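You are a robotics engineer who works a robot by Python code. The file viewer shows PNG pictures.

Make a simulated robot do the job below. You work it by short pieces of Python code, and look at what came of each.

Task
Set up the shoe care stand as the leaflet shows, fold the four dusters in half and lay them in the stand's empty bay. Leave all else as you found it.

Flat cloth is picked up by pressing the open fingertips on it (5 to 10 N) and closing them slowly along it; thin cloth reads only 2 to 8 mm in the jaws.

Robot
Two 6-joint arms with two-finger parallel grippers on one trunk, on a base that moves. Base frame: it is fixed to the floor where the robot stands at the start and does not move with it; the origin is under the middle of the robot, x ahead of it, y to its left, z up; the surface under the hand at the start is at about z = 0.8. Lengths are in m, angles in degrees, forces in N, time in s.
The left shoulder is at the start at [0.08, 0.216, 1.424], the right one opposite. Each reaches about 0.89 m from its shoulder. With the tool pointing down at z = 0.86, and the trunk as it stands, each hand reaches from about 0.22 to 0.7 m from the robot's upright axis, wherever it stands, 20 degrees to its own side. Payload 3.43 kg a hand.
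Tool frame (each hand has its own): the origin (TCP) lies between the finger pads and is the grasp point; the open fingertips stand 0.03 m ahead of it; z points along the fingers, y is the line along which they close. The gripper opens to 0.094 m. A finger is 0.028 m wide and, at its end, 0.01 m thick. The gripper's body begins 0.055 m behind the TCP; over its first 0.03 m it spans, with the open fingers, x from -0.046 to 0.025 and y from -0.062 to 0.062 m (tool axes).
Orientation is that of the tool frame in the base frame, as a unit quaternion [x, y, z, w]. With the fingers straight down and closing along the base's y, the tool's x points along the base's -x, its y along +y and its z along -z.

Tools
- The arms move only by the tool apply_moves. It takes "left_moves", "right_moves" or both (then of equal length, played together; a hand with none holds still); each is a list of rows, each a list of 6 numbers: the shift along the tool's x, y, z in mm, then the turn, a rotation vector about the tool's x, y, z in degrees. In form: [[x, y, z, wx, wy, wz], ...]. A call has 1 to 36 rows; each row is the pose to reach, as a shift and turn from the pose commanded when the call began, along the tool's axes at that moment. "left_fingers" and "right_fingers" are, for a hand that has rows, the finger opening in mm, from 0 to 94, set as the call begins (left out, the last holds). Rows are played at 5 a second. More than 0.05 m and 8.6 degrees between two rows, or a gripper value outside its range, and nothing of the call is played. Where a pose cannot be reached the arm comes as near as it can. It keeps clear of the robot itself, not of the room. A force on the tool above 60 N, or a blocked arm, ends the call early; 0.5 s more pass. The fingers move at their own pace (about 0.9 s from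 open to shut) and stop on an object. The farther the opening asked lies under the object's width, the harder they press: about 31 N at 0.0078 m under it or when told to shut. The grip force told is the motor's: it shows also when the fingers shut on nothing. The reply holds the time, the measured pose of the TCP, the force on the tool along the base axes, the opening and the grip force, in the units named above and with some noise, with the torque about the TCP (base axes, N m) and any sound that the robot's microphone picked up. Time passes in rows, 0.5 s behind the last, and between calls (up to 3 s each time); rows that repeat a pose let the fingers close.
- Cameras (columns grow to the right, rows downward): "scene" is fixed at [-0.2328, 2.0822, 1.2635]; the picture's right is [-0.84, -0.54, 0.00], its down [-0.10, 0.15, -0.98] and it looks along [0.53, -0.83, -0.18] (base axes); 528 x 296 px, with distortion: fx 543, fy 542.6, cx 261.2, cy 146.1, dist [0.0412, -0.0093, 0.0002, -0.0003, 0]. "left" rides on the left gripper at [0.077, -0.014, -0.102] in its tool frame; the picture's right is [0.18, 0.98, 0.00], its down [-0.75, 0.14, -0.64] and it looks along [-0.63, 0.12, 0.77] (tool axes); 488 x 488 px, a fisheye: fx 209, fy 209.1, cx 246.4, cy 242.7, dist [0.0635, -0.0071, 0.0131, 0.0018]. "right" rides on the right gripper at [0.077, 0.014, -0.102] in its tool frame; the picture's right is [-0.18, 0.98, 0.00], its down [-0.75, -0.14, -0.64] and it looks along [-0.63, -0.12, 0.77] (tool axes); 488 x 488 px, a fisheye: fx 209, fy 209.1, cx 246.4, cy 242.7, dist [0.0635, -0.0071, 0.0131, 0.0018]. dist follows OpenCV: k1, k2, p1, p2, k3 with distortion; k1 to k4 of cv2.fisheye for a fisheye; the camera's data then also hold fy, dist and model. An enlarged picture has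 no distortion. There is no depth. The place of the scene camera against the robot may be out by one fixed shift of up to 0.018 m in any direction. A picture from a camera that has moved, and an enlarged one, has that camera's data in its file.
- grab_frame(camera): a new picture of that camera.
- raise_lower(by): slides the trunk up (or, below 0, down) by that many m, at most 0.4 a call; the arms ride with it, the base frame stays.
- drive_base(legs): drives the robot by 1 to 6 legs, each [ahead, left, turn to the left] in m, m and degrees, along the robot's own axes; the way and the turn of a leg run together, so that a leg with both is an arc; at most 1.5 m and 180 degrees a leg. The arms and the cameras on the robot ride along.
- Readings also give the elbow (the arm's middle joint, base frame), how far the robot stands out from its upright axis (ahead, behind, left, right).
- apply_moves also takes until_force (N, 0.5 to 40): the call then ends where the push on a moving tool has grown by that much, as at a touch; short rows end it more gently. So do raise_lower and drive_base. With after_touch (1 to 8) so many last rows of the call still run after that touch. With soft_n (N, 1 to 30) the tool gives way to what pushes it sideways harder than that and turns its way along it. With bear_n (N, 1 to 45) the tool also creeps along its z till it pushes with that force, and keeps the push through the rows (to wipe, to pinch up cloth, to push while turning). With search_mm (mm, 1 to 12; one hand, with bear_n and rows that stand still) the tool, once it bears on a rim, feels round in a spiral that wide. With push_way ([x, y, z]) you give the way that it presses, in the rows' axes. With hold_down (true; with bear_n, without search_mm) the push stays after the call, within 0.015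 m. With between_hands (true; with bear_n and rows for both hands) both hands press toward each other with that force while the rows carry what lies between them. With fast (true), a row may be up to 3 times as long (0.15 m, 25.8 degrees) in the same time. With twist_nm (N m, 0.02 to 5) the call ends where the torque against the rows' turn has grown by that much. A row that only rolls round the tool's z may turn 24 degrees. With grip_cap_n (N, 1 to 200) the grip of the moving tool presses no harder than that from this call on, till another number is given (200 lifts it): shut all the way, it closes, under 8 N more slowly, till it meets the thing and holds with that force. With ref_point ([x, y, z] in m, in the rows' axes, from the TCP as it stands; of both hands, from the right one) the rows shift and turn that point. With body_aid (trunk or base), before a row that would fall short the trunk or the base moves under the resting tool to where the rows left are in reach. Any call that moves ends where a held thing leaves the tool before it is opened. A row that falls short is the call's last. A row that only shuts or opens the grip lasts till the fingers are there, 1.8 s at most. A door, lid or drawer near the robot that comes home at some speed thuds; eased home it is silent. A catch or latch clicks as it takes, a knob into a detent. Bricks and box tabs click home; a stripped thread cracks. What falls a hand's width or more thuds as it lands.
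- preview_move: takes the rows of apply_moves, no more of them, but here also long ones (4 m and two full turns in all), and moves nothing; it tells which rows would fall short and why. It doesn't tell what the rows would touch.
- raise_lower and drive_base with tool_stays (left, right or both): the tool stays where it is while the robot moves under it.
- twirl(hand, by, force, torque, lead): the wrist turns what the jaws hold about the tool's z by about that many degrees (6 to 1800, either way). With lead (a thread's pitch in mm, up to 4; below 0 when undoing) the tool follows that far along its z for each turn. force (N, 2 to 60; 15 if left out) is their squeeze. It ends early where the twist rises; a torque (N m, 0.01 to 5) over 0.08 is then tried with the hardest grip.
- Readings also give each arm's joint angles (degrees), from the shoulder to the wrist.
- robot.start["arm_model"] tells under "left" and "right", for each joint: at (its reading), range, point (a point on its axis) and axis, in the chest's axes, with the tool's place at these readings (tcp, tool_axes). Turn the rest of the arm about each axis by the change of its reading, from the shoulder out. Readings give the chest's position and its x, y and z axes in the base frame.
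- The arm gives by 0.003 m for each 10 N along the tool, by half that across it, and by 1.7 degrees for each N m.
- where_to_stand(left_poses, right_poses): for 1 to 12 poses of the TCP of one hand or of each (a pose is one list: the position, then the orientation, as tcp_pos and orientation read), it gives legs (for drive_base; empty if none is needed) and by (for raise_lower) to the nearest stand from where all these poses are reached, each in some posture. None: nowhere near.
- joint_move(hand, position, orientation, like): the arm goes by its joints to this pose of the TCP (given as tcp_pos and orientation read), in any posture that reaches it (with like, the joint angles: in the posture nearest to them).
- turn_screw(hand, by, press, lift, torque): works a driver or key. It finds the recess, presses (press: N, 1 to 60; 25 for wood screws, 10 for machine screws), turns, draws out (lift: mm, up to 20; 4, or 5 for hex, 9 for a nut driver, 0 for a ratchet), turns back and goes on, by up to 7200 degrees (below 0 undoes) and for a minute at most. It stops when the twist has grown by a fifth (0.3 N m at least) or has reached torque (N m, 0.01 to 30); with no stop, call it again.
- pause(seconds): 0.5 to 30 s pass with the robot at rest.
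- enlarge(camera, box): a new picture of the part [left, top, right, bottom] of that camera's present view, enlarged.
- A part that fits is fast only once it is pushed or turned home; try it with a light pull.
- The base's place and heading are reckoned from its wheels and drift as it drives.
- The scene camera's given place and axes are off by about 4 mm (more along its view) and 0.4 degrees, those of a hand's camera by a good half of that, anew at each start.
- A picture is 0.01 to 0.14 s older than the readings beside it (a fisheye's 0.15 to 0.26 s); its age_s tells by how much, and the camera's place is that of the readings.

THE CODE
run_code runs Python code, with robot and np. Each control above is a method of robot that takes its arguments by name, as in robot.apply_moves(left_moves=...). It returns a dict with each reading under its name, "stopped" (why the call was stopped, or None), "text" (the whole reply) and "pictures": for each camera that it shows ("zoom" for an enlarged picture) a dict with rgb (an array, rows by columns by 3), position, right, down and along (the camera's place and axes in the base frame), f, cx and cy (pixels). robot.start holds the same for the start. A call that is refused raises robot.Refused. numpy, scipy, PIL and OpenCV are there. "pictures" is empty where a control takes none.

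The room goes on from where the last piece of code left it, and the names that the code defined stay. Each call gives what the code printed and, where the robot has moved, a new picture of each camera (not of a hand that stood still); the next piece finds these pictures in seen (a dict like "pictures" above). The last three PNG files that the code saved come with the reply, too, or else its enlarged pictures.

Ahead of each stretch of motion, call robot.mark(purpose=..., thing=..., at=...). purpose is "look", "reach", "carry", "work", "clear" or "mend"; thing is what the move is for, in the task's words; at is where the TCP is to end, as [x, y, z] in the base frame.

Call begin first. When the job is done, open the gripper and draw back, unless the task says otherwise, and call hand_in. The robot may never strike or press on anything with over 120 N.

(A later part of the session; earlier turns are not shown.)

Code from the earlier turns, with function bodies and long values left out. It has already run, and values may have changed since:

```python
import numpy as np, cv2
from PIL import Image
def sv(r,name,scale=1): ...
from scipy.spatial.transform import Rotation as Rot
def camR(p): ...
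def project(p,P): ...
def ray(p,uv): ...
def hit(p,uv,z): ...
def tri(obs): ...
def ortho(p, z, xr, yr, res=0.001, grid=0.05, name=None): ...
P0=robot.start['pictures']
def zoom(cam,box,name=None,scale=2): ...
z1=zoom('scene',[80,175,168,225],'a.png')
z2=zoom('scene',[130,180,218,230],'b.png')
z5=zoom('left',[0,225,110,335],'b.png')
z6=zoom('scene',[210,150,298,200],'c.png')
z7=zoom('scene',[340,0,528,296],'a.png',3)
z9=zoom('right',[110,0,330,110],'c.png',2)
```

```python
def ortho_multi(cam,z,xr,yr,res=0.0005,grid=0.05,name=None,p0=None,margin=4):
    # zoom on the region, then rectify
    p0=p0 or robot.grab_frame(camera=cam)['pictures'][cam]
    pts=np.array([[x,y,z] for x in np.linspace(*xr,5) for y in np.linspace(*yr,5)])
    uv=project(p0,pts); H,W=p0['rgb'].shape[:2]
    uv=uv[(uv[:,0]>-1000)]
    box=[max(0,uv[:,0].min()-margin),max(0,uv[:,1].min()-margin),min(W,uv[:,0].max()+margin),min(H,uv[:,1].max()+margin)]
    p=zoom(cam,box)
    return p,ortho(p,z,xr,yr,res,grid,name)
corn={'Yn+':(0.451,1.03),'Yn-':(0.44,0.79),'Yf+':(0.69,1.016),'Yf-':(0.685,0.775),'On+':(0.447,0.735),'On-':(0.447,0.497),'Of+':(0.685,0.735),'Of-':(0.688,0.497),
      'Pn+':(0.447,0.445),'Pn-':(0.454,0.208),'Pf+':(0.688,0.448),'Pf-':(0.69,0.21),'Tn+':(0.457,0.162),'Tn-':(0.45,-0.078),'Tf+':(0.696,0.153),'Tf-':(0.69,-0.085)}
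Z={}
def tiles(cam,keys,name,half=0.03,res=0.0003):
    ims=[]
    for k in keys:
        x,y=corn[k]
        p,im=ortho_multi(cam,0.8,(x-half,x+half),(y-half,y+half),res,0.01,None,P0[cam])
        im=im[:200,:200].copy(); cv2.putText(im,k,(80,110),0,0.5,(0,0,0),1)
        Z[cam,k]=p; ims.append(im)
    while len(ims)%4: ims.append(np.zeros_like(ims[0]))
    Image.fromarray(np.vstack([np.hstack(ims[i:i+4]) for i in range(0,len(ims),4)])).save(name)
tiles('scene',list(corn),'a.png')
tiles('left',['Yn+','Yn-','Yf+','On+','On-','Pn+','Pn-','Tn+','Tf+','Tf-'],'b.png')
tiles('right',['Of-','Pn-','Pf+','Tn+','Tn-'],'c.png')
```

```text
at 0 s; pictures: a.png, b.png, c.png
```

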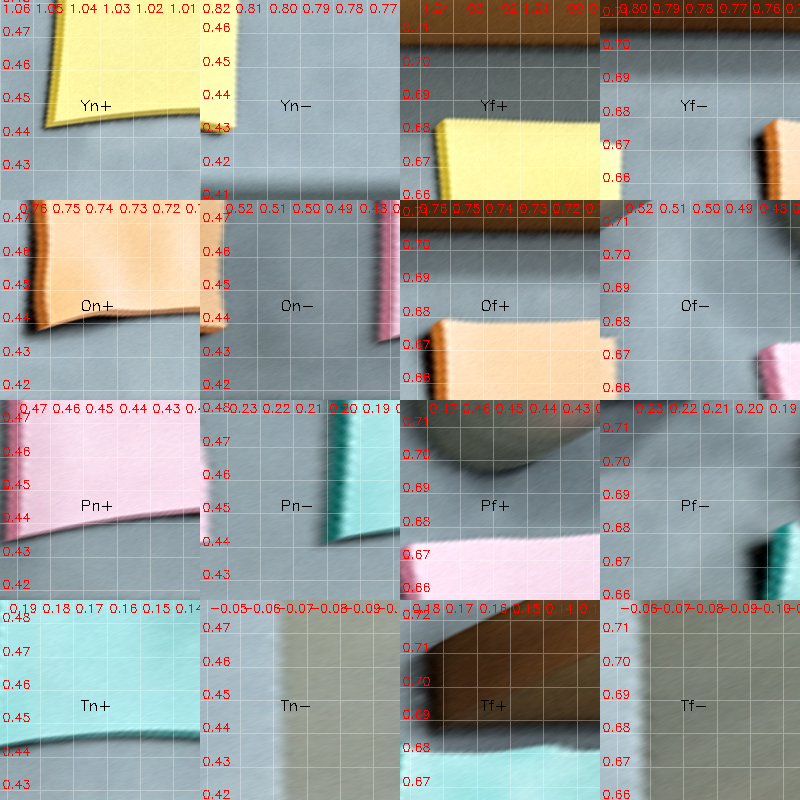

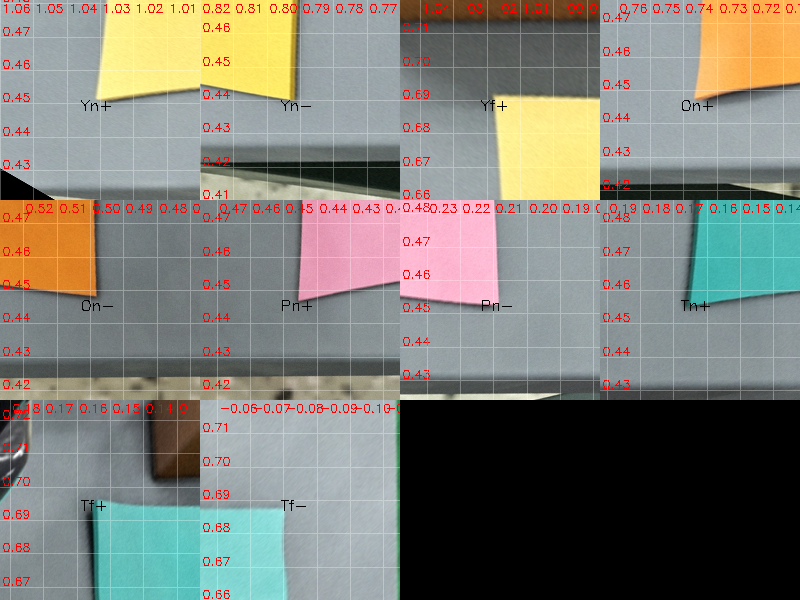

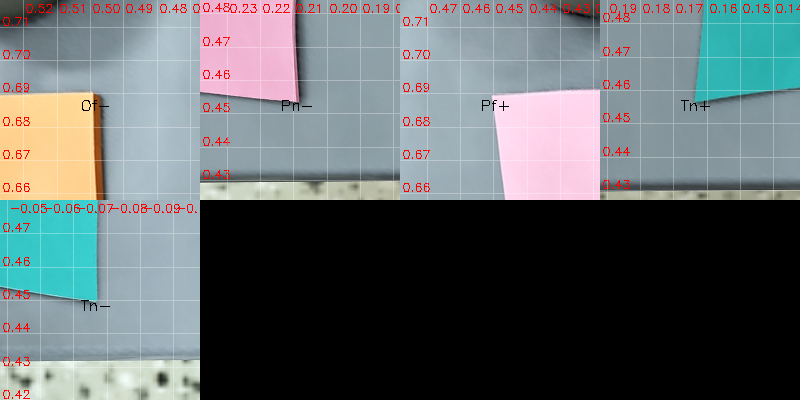

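```python
from scipy.optimize import least_squares
cor=[((0.4438,1.0441),(0.4513,1.0309)),((0.4319,0.8092),(0.4406,0.7927)),((0.6843,1.0322),(0.6912,1.0178)),((0.4395,0.7506),(0.4476,0.7365)),((0.4389,0.5195),(0.4485,0.4988)),((0.4359,0.4684),(0.4473,0.445)),((0.6751,0.4735),(0.6892,0.4501)),((0.4417,0.193),(0.4561,0.1635)),((0.6766,0.5225),(0.6901,0.4991))]
S0=P0['scene']
obs=[(project(S0,[a[0],a[1],0.8]),np.array([b[0],b[1],0.8])) for a,b in cor]
def adj(p,q):
    p=dict(p); R=Rot.from_rotvec(q[3:]).as_matrix()
    p['position']=np.asarray(p['position'])+q[:3]
    for k in('right','down','along'): p[k]=R@np.asarray(p[k])
    return p
def f(q):
    p=adj(S0,q)
    return np.concatenate([(project(p,X)-uv)/0.3 for uv,X in obs]+[q[:3]/0.011,q[3:]/np.radians(0.4)])
s=least_squares(f,np.zeros(6),x_scale=0.01); qS=s.x; print(qS[:3],np.degrees(qS[3:]),s.fun.round(1))
def SC(p): return adj(p,qS)
# stand corners in z1 (2x px), z2, z3, z6
def h(p,u,v,z): return hit(SC(p),(u/2,v/2),z).round(4)
def vert(p,top,X):
    r=ray(SC(p),(top[0]/2,top[1]/2)); o=SC(p)['position']; t=np.dot(X[:2]-o[:2],r[:2])/np.dot(r[:2],r[:2]); return (o+r*t).round(4)
A=h(z2,447,589,0.8); print('near left bottom',A,vert(z2,(447,548),A),vert(z2,(444,397),A))
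B=h(z1,123,443,0.8); print('far left bottom',B,vert(z1,(121,405),B),vert(z1,(116,267),B))
C=h(z6,649,486,0.8); print('near right bottom',C,vert(z6,(649,454),C),vert(z6,(649,417),C))
```

```text
[ 0.00535214 -0.01234637 -0.00652532] [-0.26644644 -0.11471813  0.05387403] [-0.8 -0.2  0.2 -0.2  1.   0.1 -0.5  1.   1.1  0.3  0.4 -0.3 -0.7 -0.1
 -0.6 -0.2 -0.  -0.3  0.5 -1.1 -0.6 -0.7 -0.3  0.1]
near left bottom [0.7139 1.0632 0.8   ] [0.7137 1.063  0.8094] [0.7135 1.0628 0.8438]
far left bottom [1.007  1.0679 0.8   ] [1.007  1.0678 0.8096] [1.0066 1.0674 0.8442]
near right bottom [0.7167 0.5899 0.8   ] [0.7167 0.5899 0.8093] [0.7167 0.5899 0.82  ]
at 0 s; pictures: none, as the robot has not moved
```

```python
def scene_mosaic(z,xr,yr,res=0.0005,grid=0.02,name=None):
    p0=SC(P0['scene'])
    pts=np.array([[x,y,z] for x in xr for y in yr]); uv=project(p0,pts)
    u0,v0=uv.min(0)-2; u1,v1=uv.max(0)+2
    acc=None
    for u in np.arange(u0,u1,80):
        for v in np.arange(v0,v1,44):
            p=SC(zoom('scene',[u-4,v-3,u+84,v+47]))
            im=ortho(p,z,xr,yr,res,None).astype(float)
            pm=dict(p); m=np.zeros_like(p['rgb']); m[3:-3,3:-3]=255; pm['rgb']=m
            w=(ortho(pm,z,xr,yr,res,None)>250).astype(float)
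            if acc is None: acc=im*w; ws=w
            else: acc+=im*w; ws+=w
    im=(acc/np.maximum(ws,1)).astype(np.uint8)
    im=addgrid(im,xr,yr,res,grid)
    if name: Image.fromarray(im).save(name)
    return im
def addgrid(im,xr,yr,res,grid):
    if not grid: return im
    im=im.copy(); ov=im.copy()
    for x in np.arange(np.ceil(xr[0]/grid-1e-6)*grid,xr[1],grid):
        r=int(round((xr[1]-x)/res)); cv2.line(ov,(0,r),(im.shape[1],r),(255,255,255),1)
        for t in (im,ov): cv2.putText(t,'%.2f'%x,(2,r-2),0,0.35,(255,0,0),1)
    for y in np.arange(np.ceil(yr[0]/grid-1e-6)*grid,yr[1],grid):
        c=int(round((yr[1]-y)/res)); cv2.line(ov,(c,0),(c,im.shape[0]),(255,255,255),1)
        for t in (im,ov): cv2.putText(t,'%.2f'%y,(c+2,12),0,0.35,(255,0,0),1)
    return cv2.addWeighted(im,0.75,ov,0.25,0)
_=scene_mosaic(0.82,(0.68,1.06),(0.54,0.94),name='a.png')
_=scene_mosaic(0.8442,(0.68,1.06),(0.82,1.12),name='b.png')
_=scene_mosaic(0.826,(0.68,1.06),(0.1,0.62),name='c.png')
```

```text
at 0 s; pictures: a.png, b.png, c.png
```

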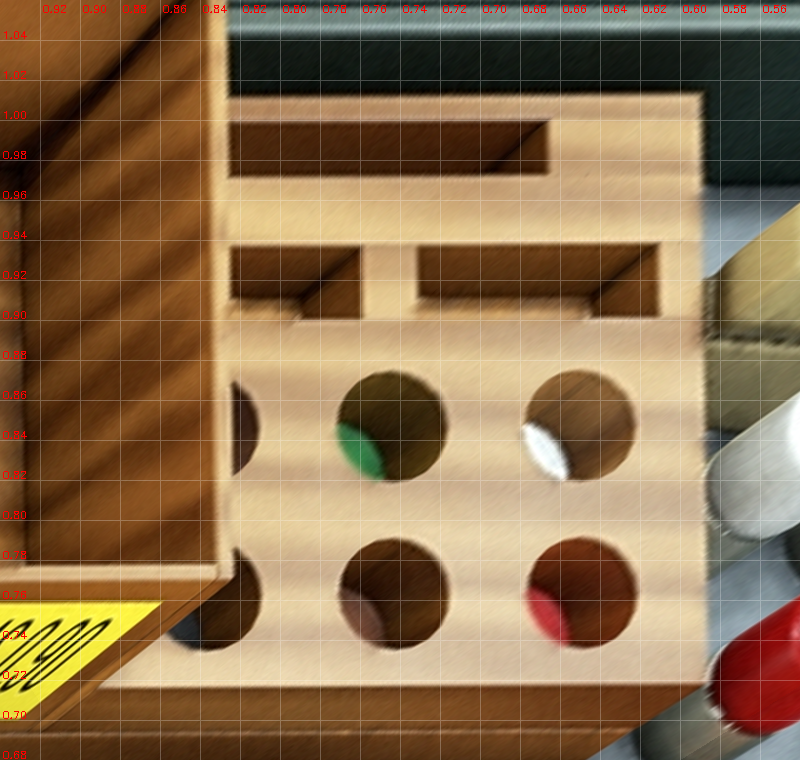

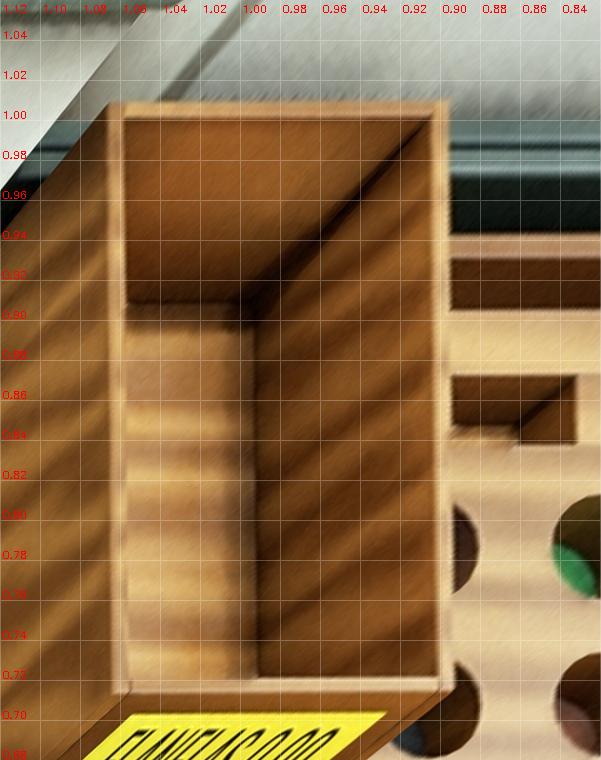

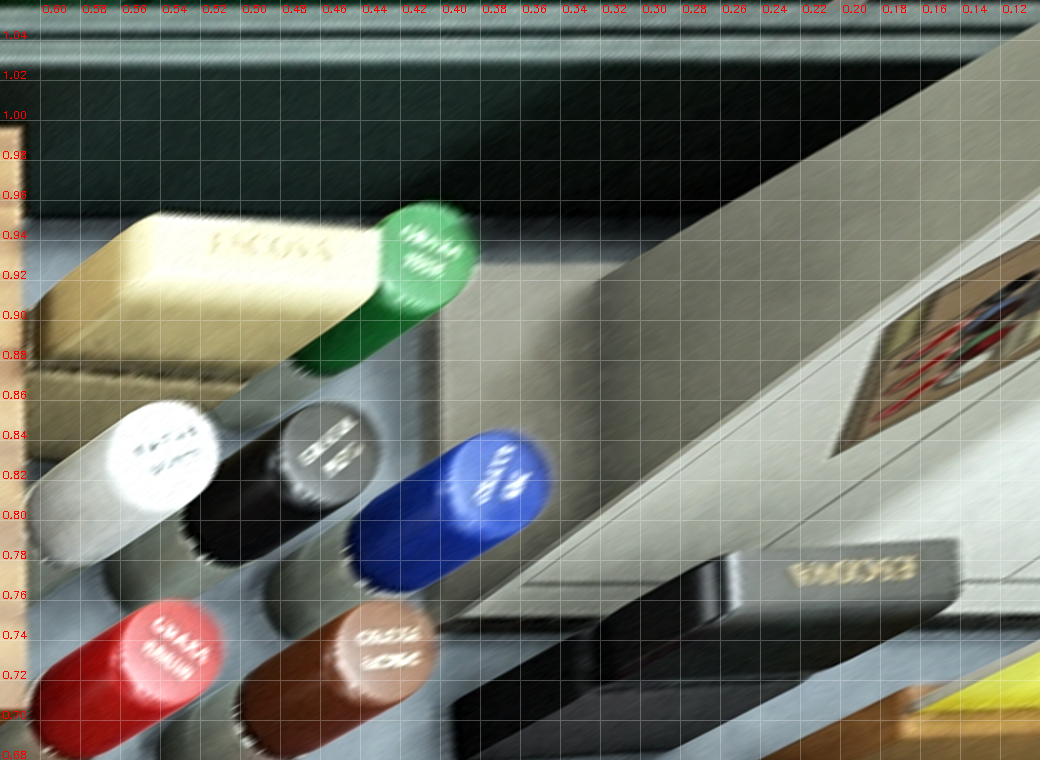

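```python
zs=zoom('scene',[275,128,363,178],'a.png')
zl=zoom('left',[15,240,95,300],'b.png')
zs2=zoom('scene',[245,90,345,180],'c.png')
print(zl['rgb'].shape)
```

```text
(488, 488, 3)
at 0 s; pictures: a.png, b.png, c.png
```

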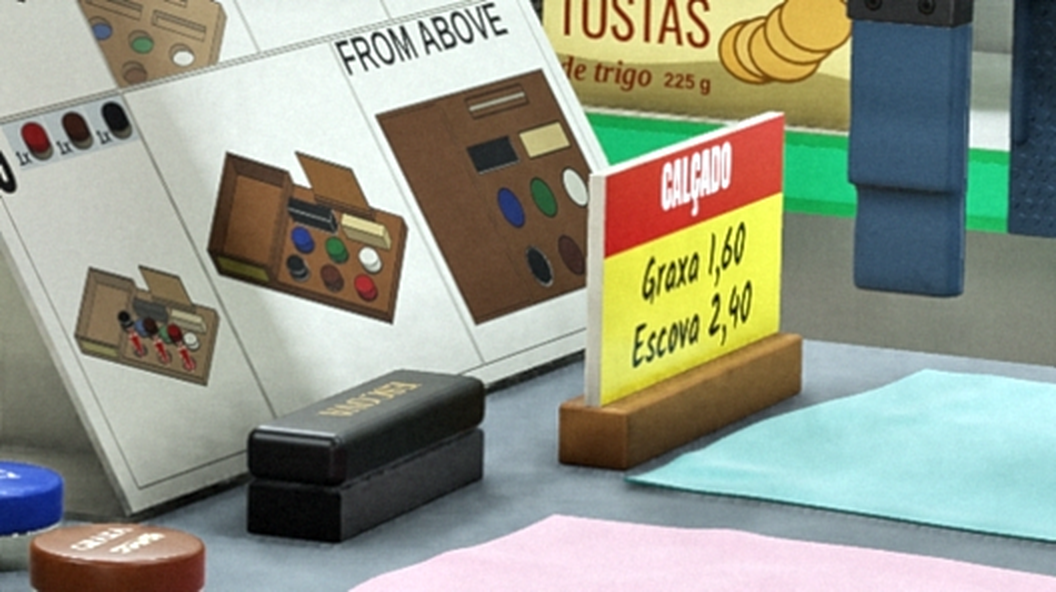

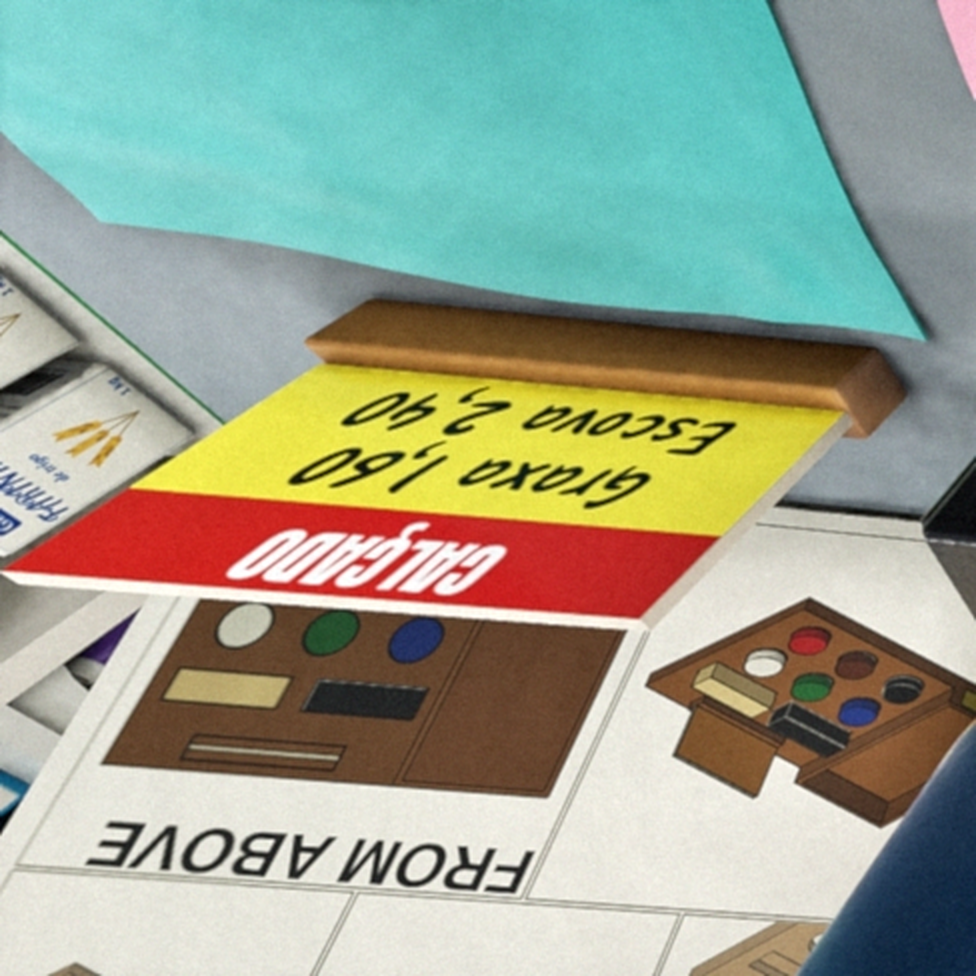

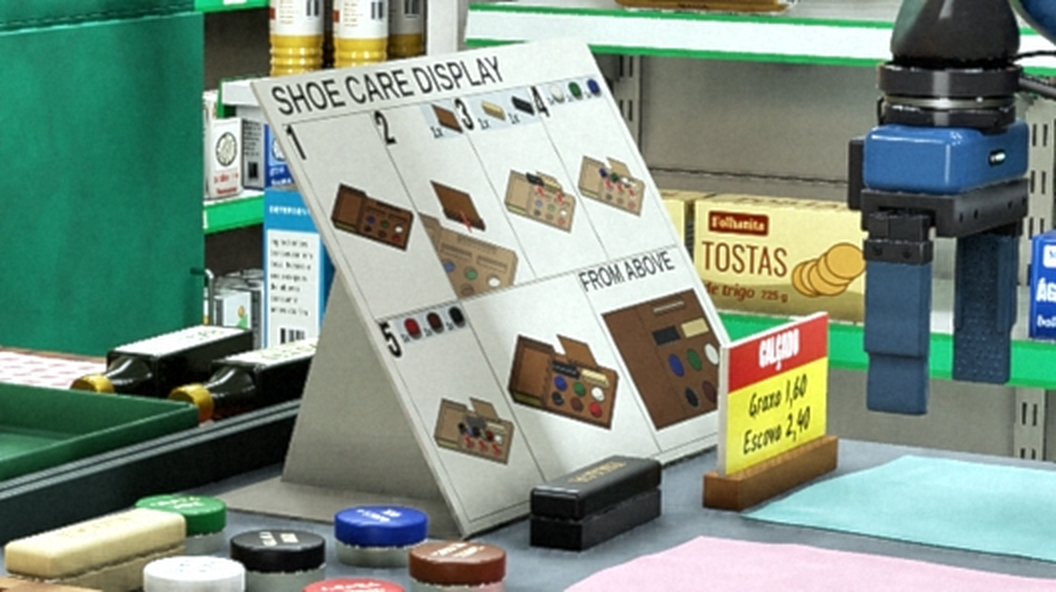

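```python
def T2(a,b): return tri([(SC(zs),(a[0]/2,a[1]/2)),(zl,(b[0]/2,b[1]/2))])
print('card top +y front',T2((605,177),(641,618)))
print('card top -y front',T2((784,113),(3,571)))
print('card low +y front',T2((601,406),(841,412)))
print('foot bottom +y front',T2((626,470),(873,347)), h(zs,626,470,0.8), hit(zl,(873/2,347/2),0.8))
print('foot bottom +y back',T2((560,463),(906,392)), h(zs,560,463,0.8), hit(zl,(906/2,392/2),0.8))
print('foot bottom -y front',T2((802,392),(370,299)), h(zs,802,392,0.8), hit(zl,(370/2,299/2),0.8))
print('foot top -y front',T2((802,337),(305,342)))
print('foot top +y front',T2((627,412),(836,389)))
A=h(zs,339,543,0.8);print('black brush',A,h(zs,248,533,0.8),h(zs,483,476,0.8),vert(zs,(339,488),A),vert(zs,(339,432),A))
print('leaflet bottom',h(zs2,465,540,0.8))
r=ray(SC(zs2),(250/2,80/2));o=SC(zs2)['position'];print([ (o+r*(y-o[1])/r[1]).round(3) for y in (0.33,0.31)])
print('leaflet top right',tri([(SC(zs2),(585/2,37/2)),(z5,(33/2,528/2))]))
```

```text
card top +y front (array([0.71784087, 0.13288089, 0.89730528]), array([0.001, 0.001]))
card top -y front (array([ 0.72473237, -0.0259239 ,  0.89754133]), array([0.0012, 0.0012]))
card low +y front (array([0.71777969, 0.13201385, 0.81851786]), array([0.001, 0.001]))
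foot bottom +y front (array([0.70781229, 0.13182297, 0.79739399]), array([0.0011, 0.0011])) [0.7047 0.1403 0.8   ] [0.70302445 0.13515225 0.8       ]
foot bottom +y back (array([0.73158225, 0.13351466, 0.79698101]), array([0.0015, 0.0015])) [0.7285 0.1423 0.8   ] [0.72530358 0.13759894 0.8       ]
foot bottom -y front (array([ 0.71396491, -0.02401449,  0.79756194]), array([0.001, 0.001])) [ 0.7106 -0.0144  0.8   ] [ 0.70963556 -0.01963696  0.8       ]
foot top -y front (array([ 0.7146193 , -0.02418834,  0.81756752]), array([0.001, 0.001]))
foot top +y front (array([0.70664566, 0.13450449, 0.81801876]), array([0.0011, 0.0011]))
black brush [0.7326 0.2913 0.8   ] [0.7642 0.2945 0.8   ] [0.7408 0.1753 0.8   ] [0.7328 0.2914 0.818 ] [0.7331 0.2916 0.8363]
leaflet bottom [0.8042 0.301  0.8   ]
[array([0.936, 0.33 , 1.065]), array([0.949, 0.31 , 1.063])]
leaflet top right (array([ 0.95662167, -0.11954188,  1.05974406]), array([0.0002, 0.0002]))
at 0 s; pictures: none, as the robot has not moved
```

```python
_=ortho(P0['left'],0.0,(-0.6,1.4),(-0.6,2.6),0.0035,0.2,'a.png')
zc=zoom('left',[330,100,488,380],'b.png')
zd=zoom('scene',[0,150,200,296],'c.png')
```

```text
at 0 s; pictures: a.png, b.png, c.png
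```

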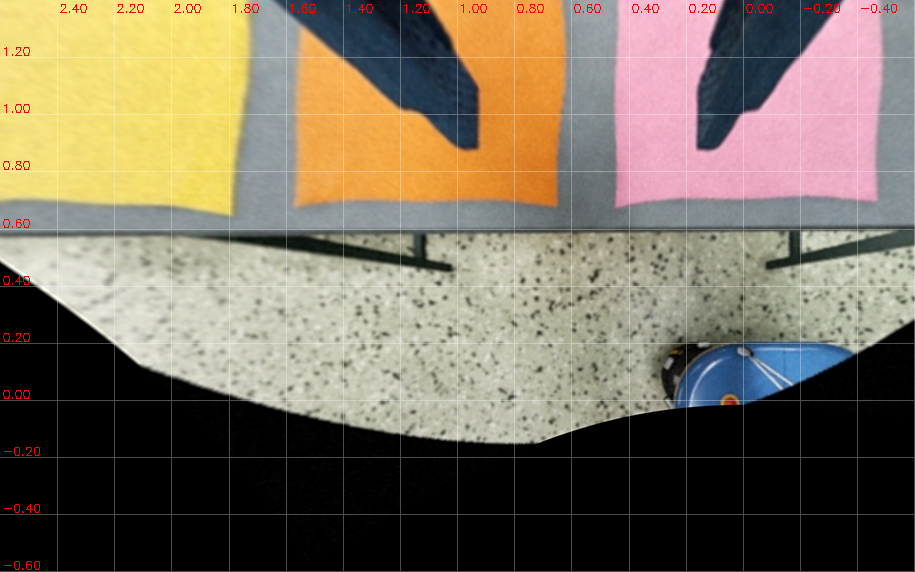

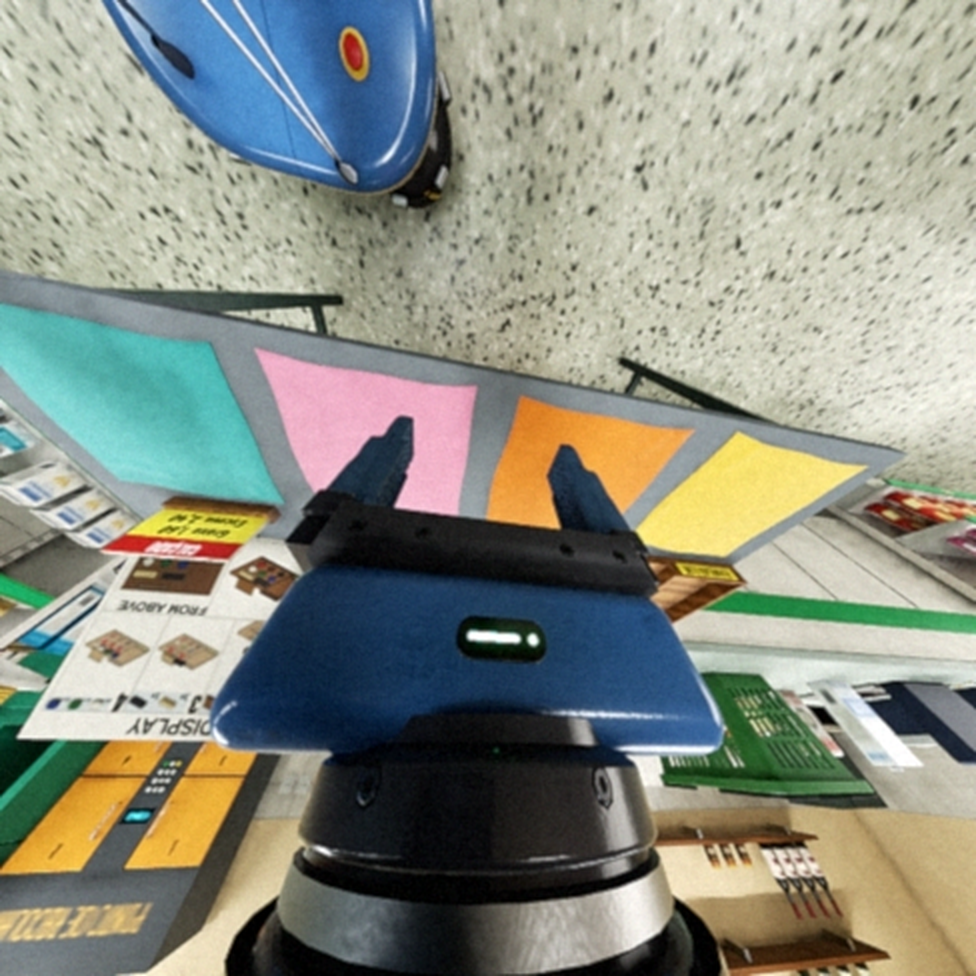

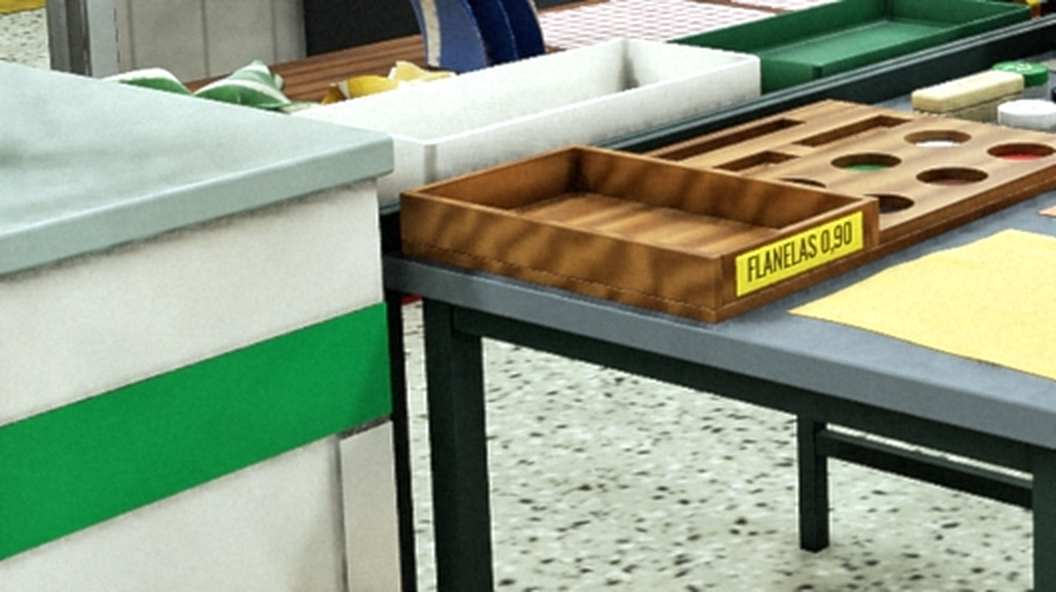

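```python
print('counter foot',[hit(zc,(u/2,v/2),0).round(3) for u,v in [(815,513),(850,487),(885,482),(976,495),(830,520)]])
print('green band top',[hit(zc,(u/2,v/2),0.78).round(3) for u,v in [(705,610),(976,662)]],h(zd,385,301,0.78),h(zd,0,430,0.78))
print('counter top', [(z,h(zd,392,135,z),h(zd,0,240,z)) for z in (0.88,0.9,0.92)])
print('legs',hit(zc,(621/2,359/2),0).round(3),hit(zc,(341/2,300/2),0).round(3), 'table corner',hit(zc,(905/2,452/2),0.8).round(3))
for a,b in [((545,230),(180,62)),((765,258),(346,170)),((780,35),(353,53))]:
    print(tri([(z9,(a[0]/2,a[1]/2)),(zc,(b[0]/2,b[1]/2))]))
AM=robot.start['arm_model']
JI=[0,1,3,4,5,6]
def fk(hand,q):
    m=AM[hand]; T=np.eye(4); pts=[]
    for i in JI:
        a=np.array(m['axis'][i]); a/=np.linalg.norm(a); p=np.array(m['point'][i])
        pts.append(T[:3,:3]@p+T[:3,3])
        R=Rot.from_rotvec(a*np.radians(q[i]-m['at'][i])).as_matrix()
        M=np.eye(4); M[:3,:3]=R; M[:3,3]=p-R@p; T=T@M
    return T[:3,:3]@np.array(m['tcp'])+T[:3,3], T[:3,:3]@np.array(m['tool_axes']).T, np.array(pts)
def Rz(d): return Rot.from_euler('z',d,degrees=True).as_matrix()
def Rx(d): return Rot.from_euler('x',d,degrees=True).as_matrix()
def Ry(d): return Rot.from_euler('y',d,degrees=True).as_matrix()
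RD=np.diag([-1.,1,-1])
def down(yaw): return Rz(yaw)@RD
def ik(hand,p,R,stand,q0=None):
    # stand = (x,y,heading,chest z)
    B=Rz(stand[2]); o=np.array([stand[0],stand[1],stand[3]])
    pl=B.T@(np.asarray(p)-o); Rl=B.T@R; m=AM[hand]
    q=np.array(m['at'] if q0 is None else q0,float)
    lo=np.array([m['range'][i][0] for i in JI]); hi=np.array([m['range'][i][1] for i in JI])
    def f(x):
        qq=q.copy(); qq[JI]=x; t,Rr,_=fk(hand,qq)
        return np.concatenate([(t-pl)*1000,np.degrees(Rot.from_matrix(Rr@Rl.T).as_rotvec())*3])
    s=least_squares(f,np.clip(q[JI],lo+1e-3,hi-1e-3),bounds=(lo,hi),max_nfev=60)
    q[JI]=s.x; pts=fk(hand,q)[2]@B.T+o
    return q,np.linalg.norm(s.fun),pts
st=(0.21,0.36,-35,1.30)
for n,p,yaw in [('sign',(0.72,0.055,0.905),90),('sign up',(0.72,0.1,0.98),90),('slot',(0.986,0.746,0.915),90),('slot up',(0.986,0.746,0.96),90),('slot',(0.986,0.746,0.915),-90),('sign',(0.72,0.055,0.905),-90),('bb',(0.752,0.235,0.852),-90),('bp',(0.919,0.82,0.862),-90),('red',(0.7365,0.5335,0.845),0),('red up',(0.7365,0.5335,0.92),0),('blue h',(0.847,0.838,0.855),0),('green',(0.934,0.406,0.845),0)]:
    q,e,pts=ik('left',p,down(yaw),st); print(n,yaw,q.round(0),round(e,1),'elbow',pts[2].round(2))
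```

```text
counter foot [array([1.065, 2.84 , 0.   ]), array([0.838, 2.8  , 0.   ]), array([0.768, 2.961, 0.   ]), array([0.743, 3.661, 0.   ]), array([1.103, 3.02 , 0.   ])]
green band top [array([0.976, 1.245, 0.78 ]), array([1.245, 2.963, 0.78 ])] [0.9804 1.1062 0.78  ] [0.9737 1.3887 0.78  ]
counter top [(0.88, array([1.0299, 1.0524, 0.88  ]), array([1.014 , 1.3557, 0.88  ])), (0.9, array([0.9632, 1.1064, 0.9   ]), array([0.9481, 1.3935, 0.9   ])), (0.92, array([0.8965, 1.1604, 0.92  ]), array([0.8823, 1.4314, 0.92  ]))]
legs [0.46  1.029 0.   ] [ 0.474 -0.083  0.   ] table corner [0.424 1.053 0.8  ]
(array([ 0.14600484, -0.16910075,  0.26443812]), array([0.0021, 0.0021]))
(array([0.22092872, 0.10979755, 0.27680004]), array([0.0013, 0.0012]))
(array([0.08418339, 0.14676062, 0.27528341]), array([0.0012, 0.0012]))
sign 90 [ -19.   34.    0.   79.    0. -113.  144.] 0.0 elbow [0.54 0.3  1.02]
sign up 90 [ -16.   28.    0.   99.    0. -115.  141.] 44.7 elbow [0.53 0.34 1.  ]
slot 90 [ 58.  56.   0.  40.  -0. -95.  67.] 0.0 elbow [0.69 0.62 1.13]
slot up 90 [  58.   56.    0.   46.   -0. -103.   67.] 0.0 elbow [0.69 0.62 1.13]
slot -90 [  58.   56.    0.   40.   -0.  -95. -113.] 0.0 elbow [0.69 0.62 1.13]
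sign -90 [ -19.   34.    0.   79.    0. -113.  -36.] 0.0 elbow [0.54 0.3  1.02]
bb -90 [  -1.   15.    0.   99.    0. -114.  -54.] 0.0 elbow [0.51 0.41 0.96]
bp -90 [  67.   49.    0.   44.   -0.  -93. -122.] 0.0 elbow [0.65 0.65 1.09]
red 0 [  42.   -0.    0.  117.   -0. -115.   -7.] 5.8 elbow [0.43 0.5  0.94]
red up 0 [  42.   -2.    0.  130.   -0. -115.   -7.] 42.3 elbow [0.42 0.49 0.94]
blue h 0 [  73.   37.    0.   64.   -0. -101.  -38.] 0.0 elbow [0.6  0.64 1.03]
green 0 [  26.   32.    0.   71.   -0. -103.    9.] 0.0 elbow [0.62 0.46 1.01]
at 0 s; pictures: none, as the robot has not moved
```

```python
from scipy.spatial.transform import Slerp
from scipy.ndimage import uniform_filter1d
last=robot.start
CMD={}
def meas(hand,r=None):
    r=r or last
    return np.array(r[hand+'_tcp_pos'],float),Rot.from_quat(r[hand+'_orientation']).as_matrix()
def sync(hands=('left','right')):
    for h_ in hands: CMD[h_]=meas(h_)
sync()
def stand_now():
    b=last['robot x, y, heading']; c=last['chest position']; return (c[0],c[1],b[2],c[2])
def show(r,hands=('left','right')):
    s='t=%.1f stopped=%s base=%s chest=%s'%(r['time'],r['stopped'],r['robot x, y, heading'],np.round(r['chest position'],3))
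    for h_ in hands:
        p,R=meas(h_,r); e=Rot.from_matrix(R@RD.T).as_euler('ZYX',degrees=True)
        s+='\n %s p=%s ypr=%s F=%s open=%.4f grip=%.1f q=%s'%(h_,p.round(4),e.round(1),r[h_+'_contact_force'],r[h_+'_opening'],r[h_+'_gripper_force'],r[h_+'_joint angles'])
    print(s)
    known=('time','left_','right_','trunk','robot x','stands','chest')
    for l in r['text'].split('\n'):
        if l.strip() and not l.startswith(known): print('  !',l)
def plan(W,win=0.5):
    # W: {hand:[(p,R,speed),...]} same count for both hands; starts from CMD
    hands=list(W); n=len(W[hands[0]])
    P={h_:[CMD[h_][0]]+[np.array(w[0],float) for w in W[h_]] for h_ in hands}
    Rr={h_:[CMD[h_][1]]+[w[1] for w in W[h_]] for h_ in hands}
    T=[0]
    for i in range(n):
        d=1e-3
        for h_ in hands:
            v=W[h_][i][2] if len(W[h_][i])>2 else 0.2
            ang=np.degrees(Rot.from_matrix(Rr[h_][i+1]@Rr[h_][i].T).magnitude())
            d=max(d,np.linalg.norm(P[h_][i+1]-P[h_][i])/v,ang/39)
        T.append(T[-1]+d)
    T=np.array(T); tot=T[-1]+win; N=max(1,int(np.ceil(tot/0.2-1e-6)))
    out={}
    for h_ in hands:
        sl=Slerp(T,Rot.from_matrix(np.array(Rr[h_]))); rows=[]
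        for k in range(1,N+1):
            ts=np.clip(k*tot/N-np.linspace(0,win,15),0,T[-1])
            p=np.array([np.interp(ts,T,np.array(P[h_])[:,j]).mean() for j in range(3)])
            rows.append((p,sl(ts).mean().as_matrix()))
        out[h_]=rows
    return out
def torows(hand,poses):
    p0,R0=CMD[hand]
    return [[float(x) for x in np.concatenate([R0.T@(p-p0)*1000,np.degrees(Rot.from_matrix(R0.T@R).as_rotvec())])] for p,R in poses]
def play(PL,fingers=None,quiet=False,**kw):
    global last
    hands=list(PL); N=len(PL[hands[0]])
    for s0 in range(0,N,36):
        a={h_+'_moves':torows(h_,PL[h_][s0:s0+36]) for h_ in hands}
        if fingers and s0==0:
            for h_,v in fingers.items(): a[h_+'_fingers']=v
        last=robot.apply_moves(**a,**kw)
        for h_ in hands: CMD[h_]=PL[h_][min(N,s0+36)-1]
        if last['stopped'] or 'bear_n' in kw: sync(hands)
        else:
            for h_ in hands:
                if np.linalg.norm(meas(h_)[0]-CMD[h_][0])>0.006: print('FELL SHORT',h_,CMD[h_][0].round(4)); sync([h_])
        if last['stopped']: break
    if not quiet: show(last,hands)
    return last
def check(PL,st=None,step=2):
    st=st or stand_now()
    for h_,rows in PL.items():
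        q=np.array(last[h_+'_joint angles'],float); worst=0; Q=[]; E=[]
        for p,R in rows[::step]+[rows[-1]]:
            q,e,pts=ik(h_,p,R,st,q); worst=max(worst,e); Q.append(q); E.append(pts[2])
        Q=np.array(Q); print('check',h_,len(rows),'rows; worst',round(worst,1),'qmin',Q.min(0).round(0),'qmax',Q.max(0).round(0),'elbow zmin %.2f'%np.array(E)[:,2].min())
def go(hand,wps,fingers=None,win=0.5,**kw):
    return play(plan({hand:wps},win),None if fingers is None else {hand:fingers},**kw)
def grip(hand,mm,n=1,**kw):
    return play({hand:[CMD[hand]]*n},{hand:mm},**kw)
def leg_to(x,y,hd,fr=None):
    # one arc leg in the robot's own axes that ends at (x,y,hd)
    b=fr or last['robot x, y, heading']; d=Rz(-b[2])[:2,:2]@np.array([x-b[0],y-b[1]]); th=np.radians(hd-b[2])
    return d,hd-b[2]
def drive(legs,**kw):
    global last
    last=robot.drive_base(legs=[[float(a) for a in l] for l in legs],**kw); sync(); show(last); return last
for st,L in [((0.13,0,0,1.42),[('sign',(0.72,0.055,0.89),90),('sign up',(0.72,0.055,0.97),90)]),
  ((0.23,0.68,35,1.42),[('slot',(0.986,0.746,0.90),90),('slot up',(0.986,0.746,0.96),90),('bb',(0.752,0.235,0.852),90),('bp',(0.919,0.82,0.862),90),('red',(0.7365,0.5335,0.845),0),('red up',(0.7365,0.5335,0.92),0),('blue h',(0.847,0.838,0.855),0),('green',(0.934,0.406,0.845),0)]),
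  ((0.24,0.70,38,1.42),[('slot',(0.986,0.746,0.90),90),('bb',(0.752,0.235,0.852),90),('bp',(0.919,0.82,0.862),90)])]:
    print(st)
    for n,p,yaw in L:
        q,e,pts=ik('right',p,down(yaw),st); print(' ',n,yaw,q.round(0),round(e,1),'elbow',pts[2].round(2))
```

```text
(0.13, 0, 0, 1.42)
  sign 90 [-28.  41.   0.  41.  -0. -83. -62.] 0.0 elbow [ 0.45 -0.09  1.17]
  sign up 90 [-28.  39.   0.  59.  -0. -99. -62.] 0.0 elbow [ 0.44 -0.09  1.16]
(0.23, 0.68, 35, 1.42)
  slot 90 [ 16.  49.   0.  28.  -0. -77. -71.] 0.0 elbow [0.7  0.65 1.21]
  slot up 90 [ 16.  45.   0.  48.  -0. -92. -71.] 0.0 elbow [0.68 0.64 1.19]
  bb 90 [  78.   17.    0.   75.   -0.  -92. -133.] 0.0 elbow [0.52 0.45 1.08]
  bp 90 [  7.  41.   0.  36.  -0. -77. -62.] 0.0 elbow [0.65 0.68 1.17]
  red 0 [ 38.  -6.   0. 102.  -0. -96.  -3.] 0.0 elbow [0.42 0.55 1.06]
  red up 0 [  38.   -5.    0.  114.   -0. -109.   -3.] 0.0 elbow [0.42 0.55 1.06]
  blue h 0 [  1.  28.   0.  59.  -0. -86.  34.] 0.0 elbow [0.59 0.66 1.12]
  green 0 [ 51.  33.   0.  49.  -0. -81. -16.] 0.0 elbow [0.64 0.49 1.13]
(0.24, 0.7, 38, 1.42)
  slot 90 [ 21.  40.   0.  46.  -0. -86. -73.] 0.0 elbow [0.69 0.65 1.17]
  bb 90 [  85.   18.    0.   73.   -0.  -91. -137.] 0.0 elbow [0.54 0.47 1.09]
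  bp 90 [ 12.  33.   0.  51.  -0. -84. -64.] 0.0 elbow [0.64 0.68 1.14]
at 0 s; pictures: none, as the robot has not moved
```

```python
robot.mark(purpose='reach',thing='price sign of the shoe care stand',at=[0.72,0.055,0.89])
drive([[0.13,0,0]])
PL=plan({'right':[((0.66,0.04,0.965),down(45),0.2),((0.72,0.055,0.965),down(92.5),0.2)]})
check(PL)
play(PL,{'right':40})
```

```text
t=2.3 stopped=None base=[0.1283, -0.0017, 0.0] chest=[0.131 0.    1.424]
 left p=[0.5752 0.4574 0.9765] ypr=[0.  0.1 0. ] F=[1.2, 0.6, -0.8] open=0.0941 grip=0.1 q=[33.5, 15.6, 0.0, 98.9, 0.0, -114.4, -33.5]
 right p=[0.6203 0.0312 0.9435] ypr=[0.  0.1 0. ] F=[1.9, -0.9, 0.1] open=0.0941 grip=0.1 q=[-31.0, 20.7, 0.0, 85.2, 0.0, -106.0, 31.1]
check right 15 rows; worst 0.0 qmin [ -31.   21.    0.   58.   -0. -106.  -65.] qmax [-28.  39.   0.  85.   0. -97.  29.] elbow zmin 1.10
t=5.6 stopped=None base=[0.1281, -0.0017, 0.0] chest=[0.13  0.    1.424]
 right p=[0.7194 0.0552 0.9658] ypr=[92.4  0.1  0.1] F=[-0.7, -1.7, -1.7] open=0.0400 grip=0.0 q=[-28.0, 39.3, 0.0, 58.2, 0.0, -97.6, -64.4]
  ! right joints allow a turn about the tool's z of: [230.0, -100.0]
at 6 s; pictures: scene, right, left
```

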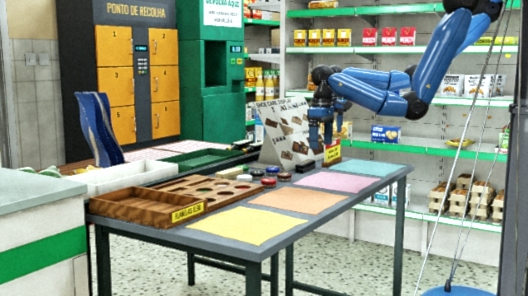

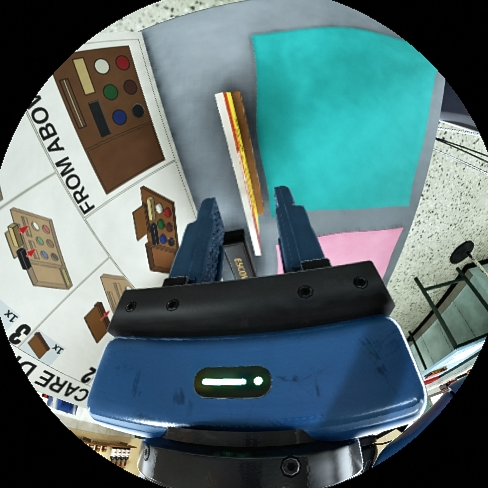

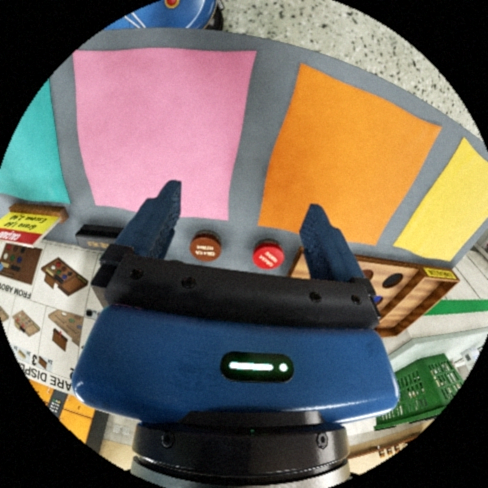

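```python
R1=seen['right']; L1=seen['left']
zr1=zoom('right',[150,80,330,260],'a.png')
zr2=zoom('right',[30,30,200,200],'b.png')
_=ortho(zr1,0.899,(0.68,0.76),(-0.045,0.155),0.0002,0.01,'c.png')
```

```text
at 6 s; pictures: a.png, b.png, c.png
```

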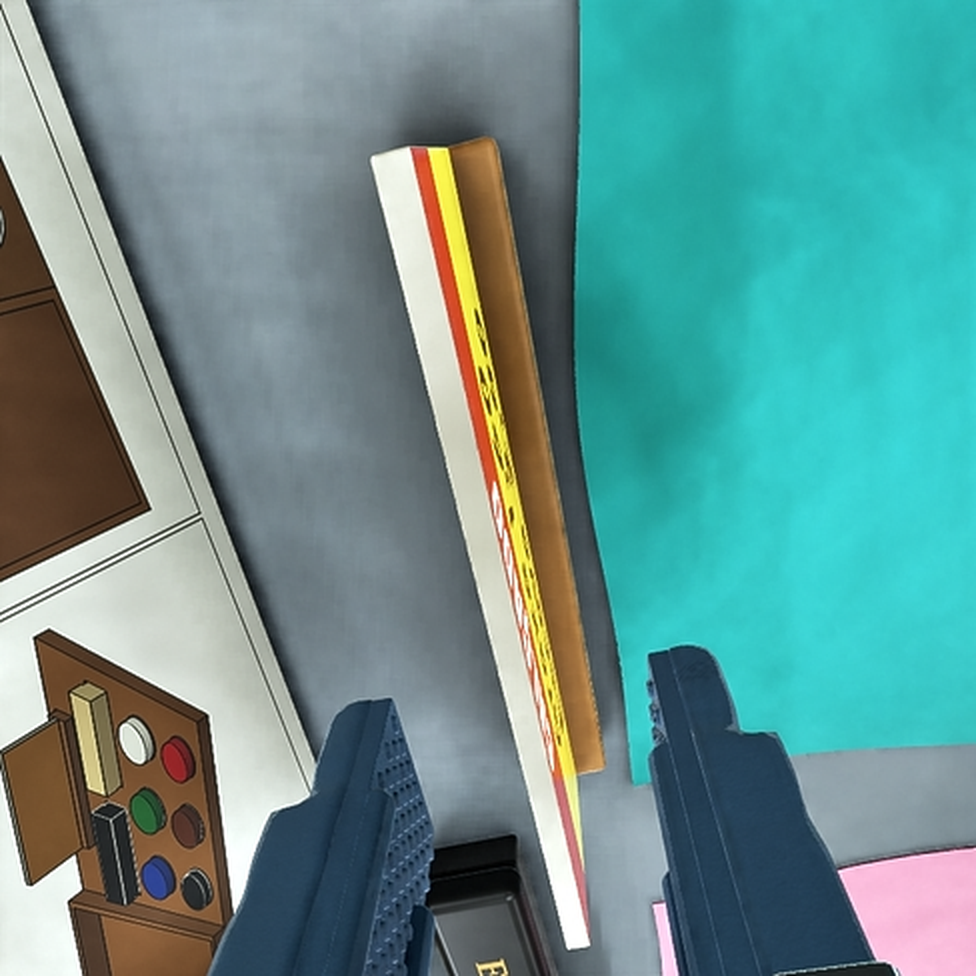

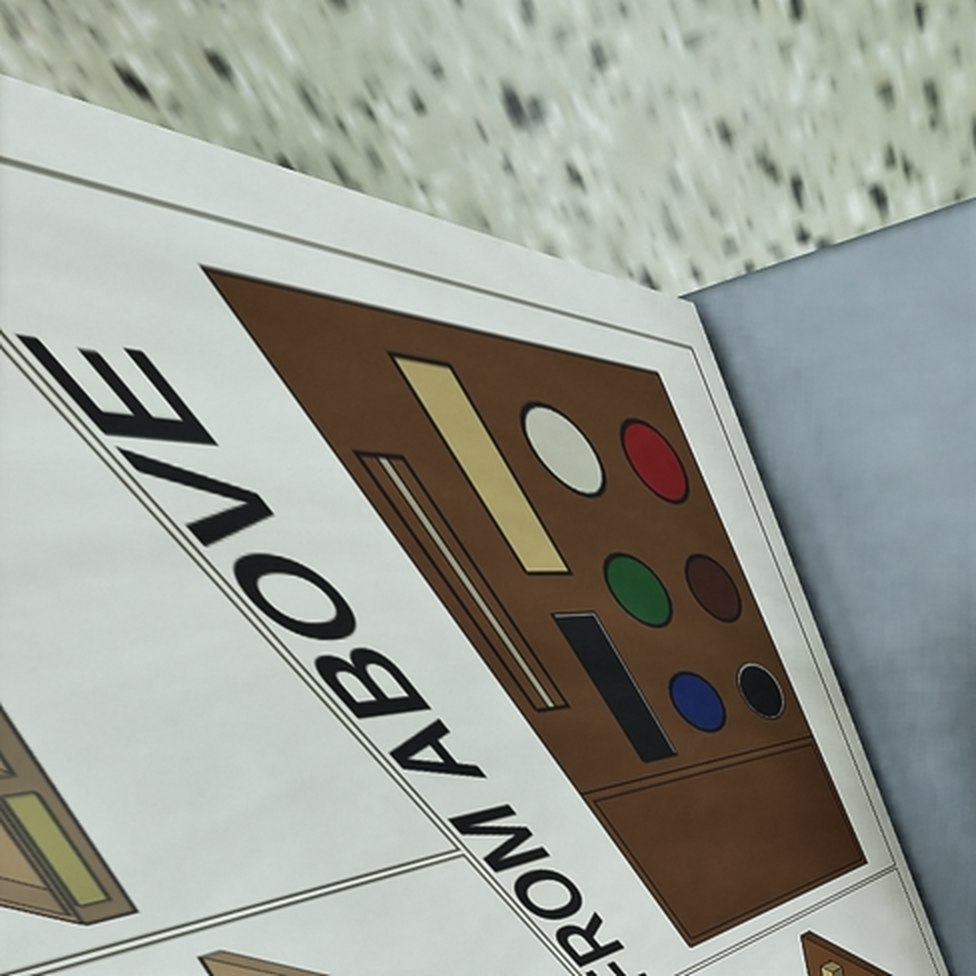

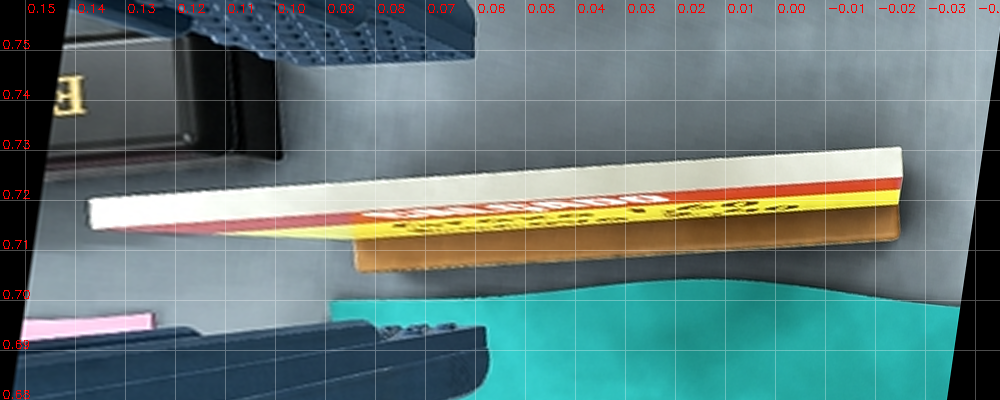

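```python
def toolpts(hand,pts,r=None):
    p,R=meas(hand,r); return np.array(pts)@R.T+p
print('fingertips px x2',(project(zr1,toolpts('right',[[0.014,-0.02,0.03],[0.014,0.02,0.03],[-0.014,-0.02,0.03]]))*2).round(0))
print('foot top front',hit(zr1,(492/2,139/2),0.82).round(4),hit(zr1,(603/2,770/2),0.82).round(4))
Rs=down(93.6)
go('right',[((0.7224,0.0555,0.93),Rs,0.12),((0.7224,0.0555,0.892),Rs,0.08)],fingers=26)
grip('right',0)
robot.mark(purpose='carry',thing='price sign to the slot of the stand',at=[0.986,0.746,0.902])
go('right',[((0.7224,0.0555,0.925),Rs,0.08),((0.68,0.06,0.965),Rs,0.15)])
```

```text
fingertips px x2 [[388. 696.]
 [633. 654.]
 [432. 833.]]
foot top front [ 0.7147 -0.0257  0.82  ] [0.7051 0.134  0.82  ]
t=7.3 stopped=None base=[0.1281, -0.0017, 0.0] chest=[0.13  0.    1.424]
 right p=[0.7216 0.0552 0.8926] ypr=[93.5  0.   0. ] F=[1.7, 0.5, 0.8] open=0.0260 grip=0.0 q=[-27.9, 42.0, 0.0, 40.0, 0.0, -81.9, -65.6]
  ! right joints allow a turn about the tool's z of: [230.0, -100.0]
t=8.3 stopped=None base=[0.1281, -0.0017, 0.0] chest=[0.13  0.    1.424]
 right p=[0.7218 0.0553 0.8928] ypr=[93.4  0.   0. ] F=[1.6, 0.6, 0.0] open=0.0099 grip=30.8 q=[-27.9, 42.0, 0.0, 40.0, 0.0, -81.9, -65.6]
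  ! right joints allow a turn about the tool's z of: [230.0, -100.0]
t=10.0 stopped=None base=[0.1281, -0.0017, 0.0] chest=[0.13  0.    1.424]
 right p=[0.6787 0.0599 0.9656] ypr=[93.5  0.   0. ] F=[0.9, -0.1, -2.3] open=0.0099 grip=30.9 q=[-30.4, 32.5, 0.0, 70.1, 0.0, -102.6, -63.0]
  ! right joints allow a turn about the tool's z of: [230.0, -100.0]
at 10 s; pictures: scene, right
```

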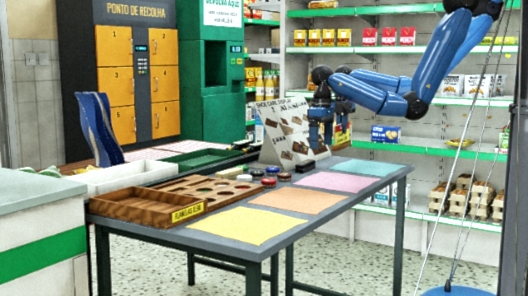

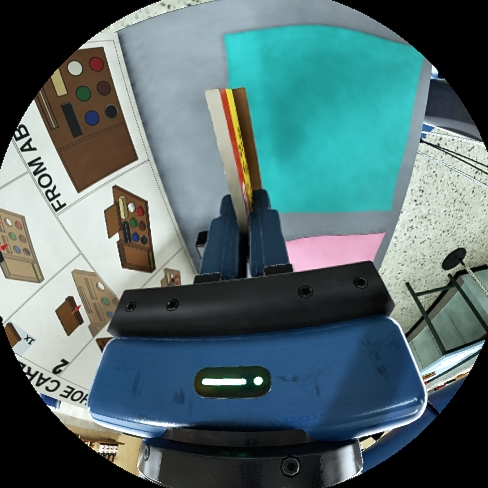

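```python
zr3=zoom('right',[170,75,310,215],'a.png')
r_hold=last
def pose(p,R): return [float(a) for a in list(p)+list(Rot.from_matrix(R).as_quat())]
r=robot.where_to_stand(right_poses=[pose((0.986,0.746,0.90),down(90)),pose((0.752,0.235,0.852),down(90)),pose((0.919,0.82,0.862),down(90))]); print(r['text'])
r=robot.where_to_stand(left_poses=[pose((0.945,0.92,0.86),down(-90)),pose((0.945,1.03,0.96),down(-90))],right_poses=[pose((0.775,0.92,0.86),down(-90)),pose((0.775,1.03,0.96),down(-90))]); print(r['text'])
r=robot.where_to_stand(left_poses=[pose((-1.0,0.92,0.86),down(180))],right_poses=[pose((-1.0,1.2,0.86),down(180))]); print(r['text'])
```

```text
legs: [[0.075, 0.6, 0.0], [0.0, 0.0, 60.0]]
by: -0.1
legs: None
by: None
legs: None
by: None
at 10 s; pictures: scene, a.png
```

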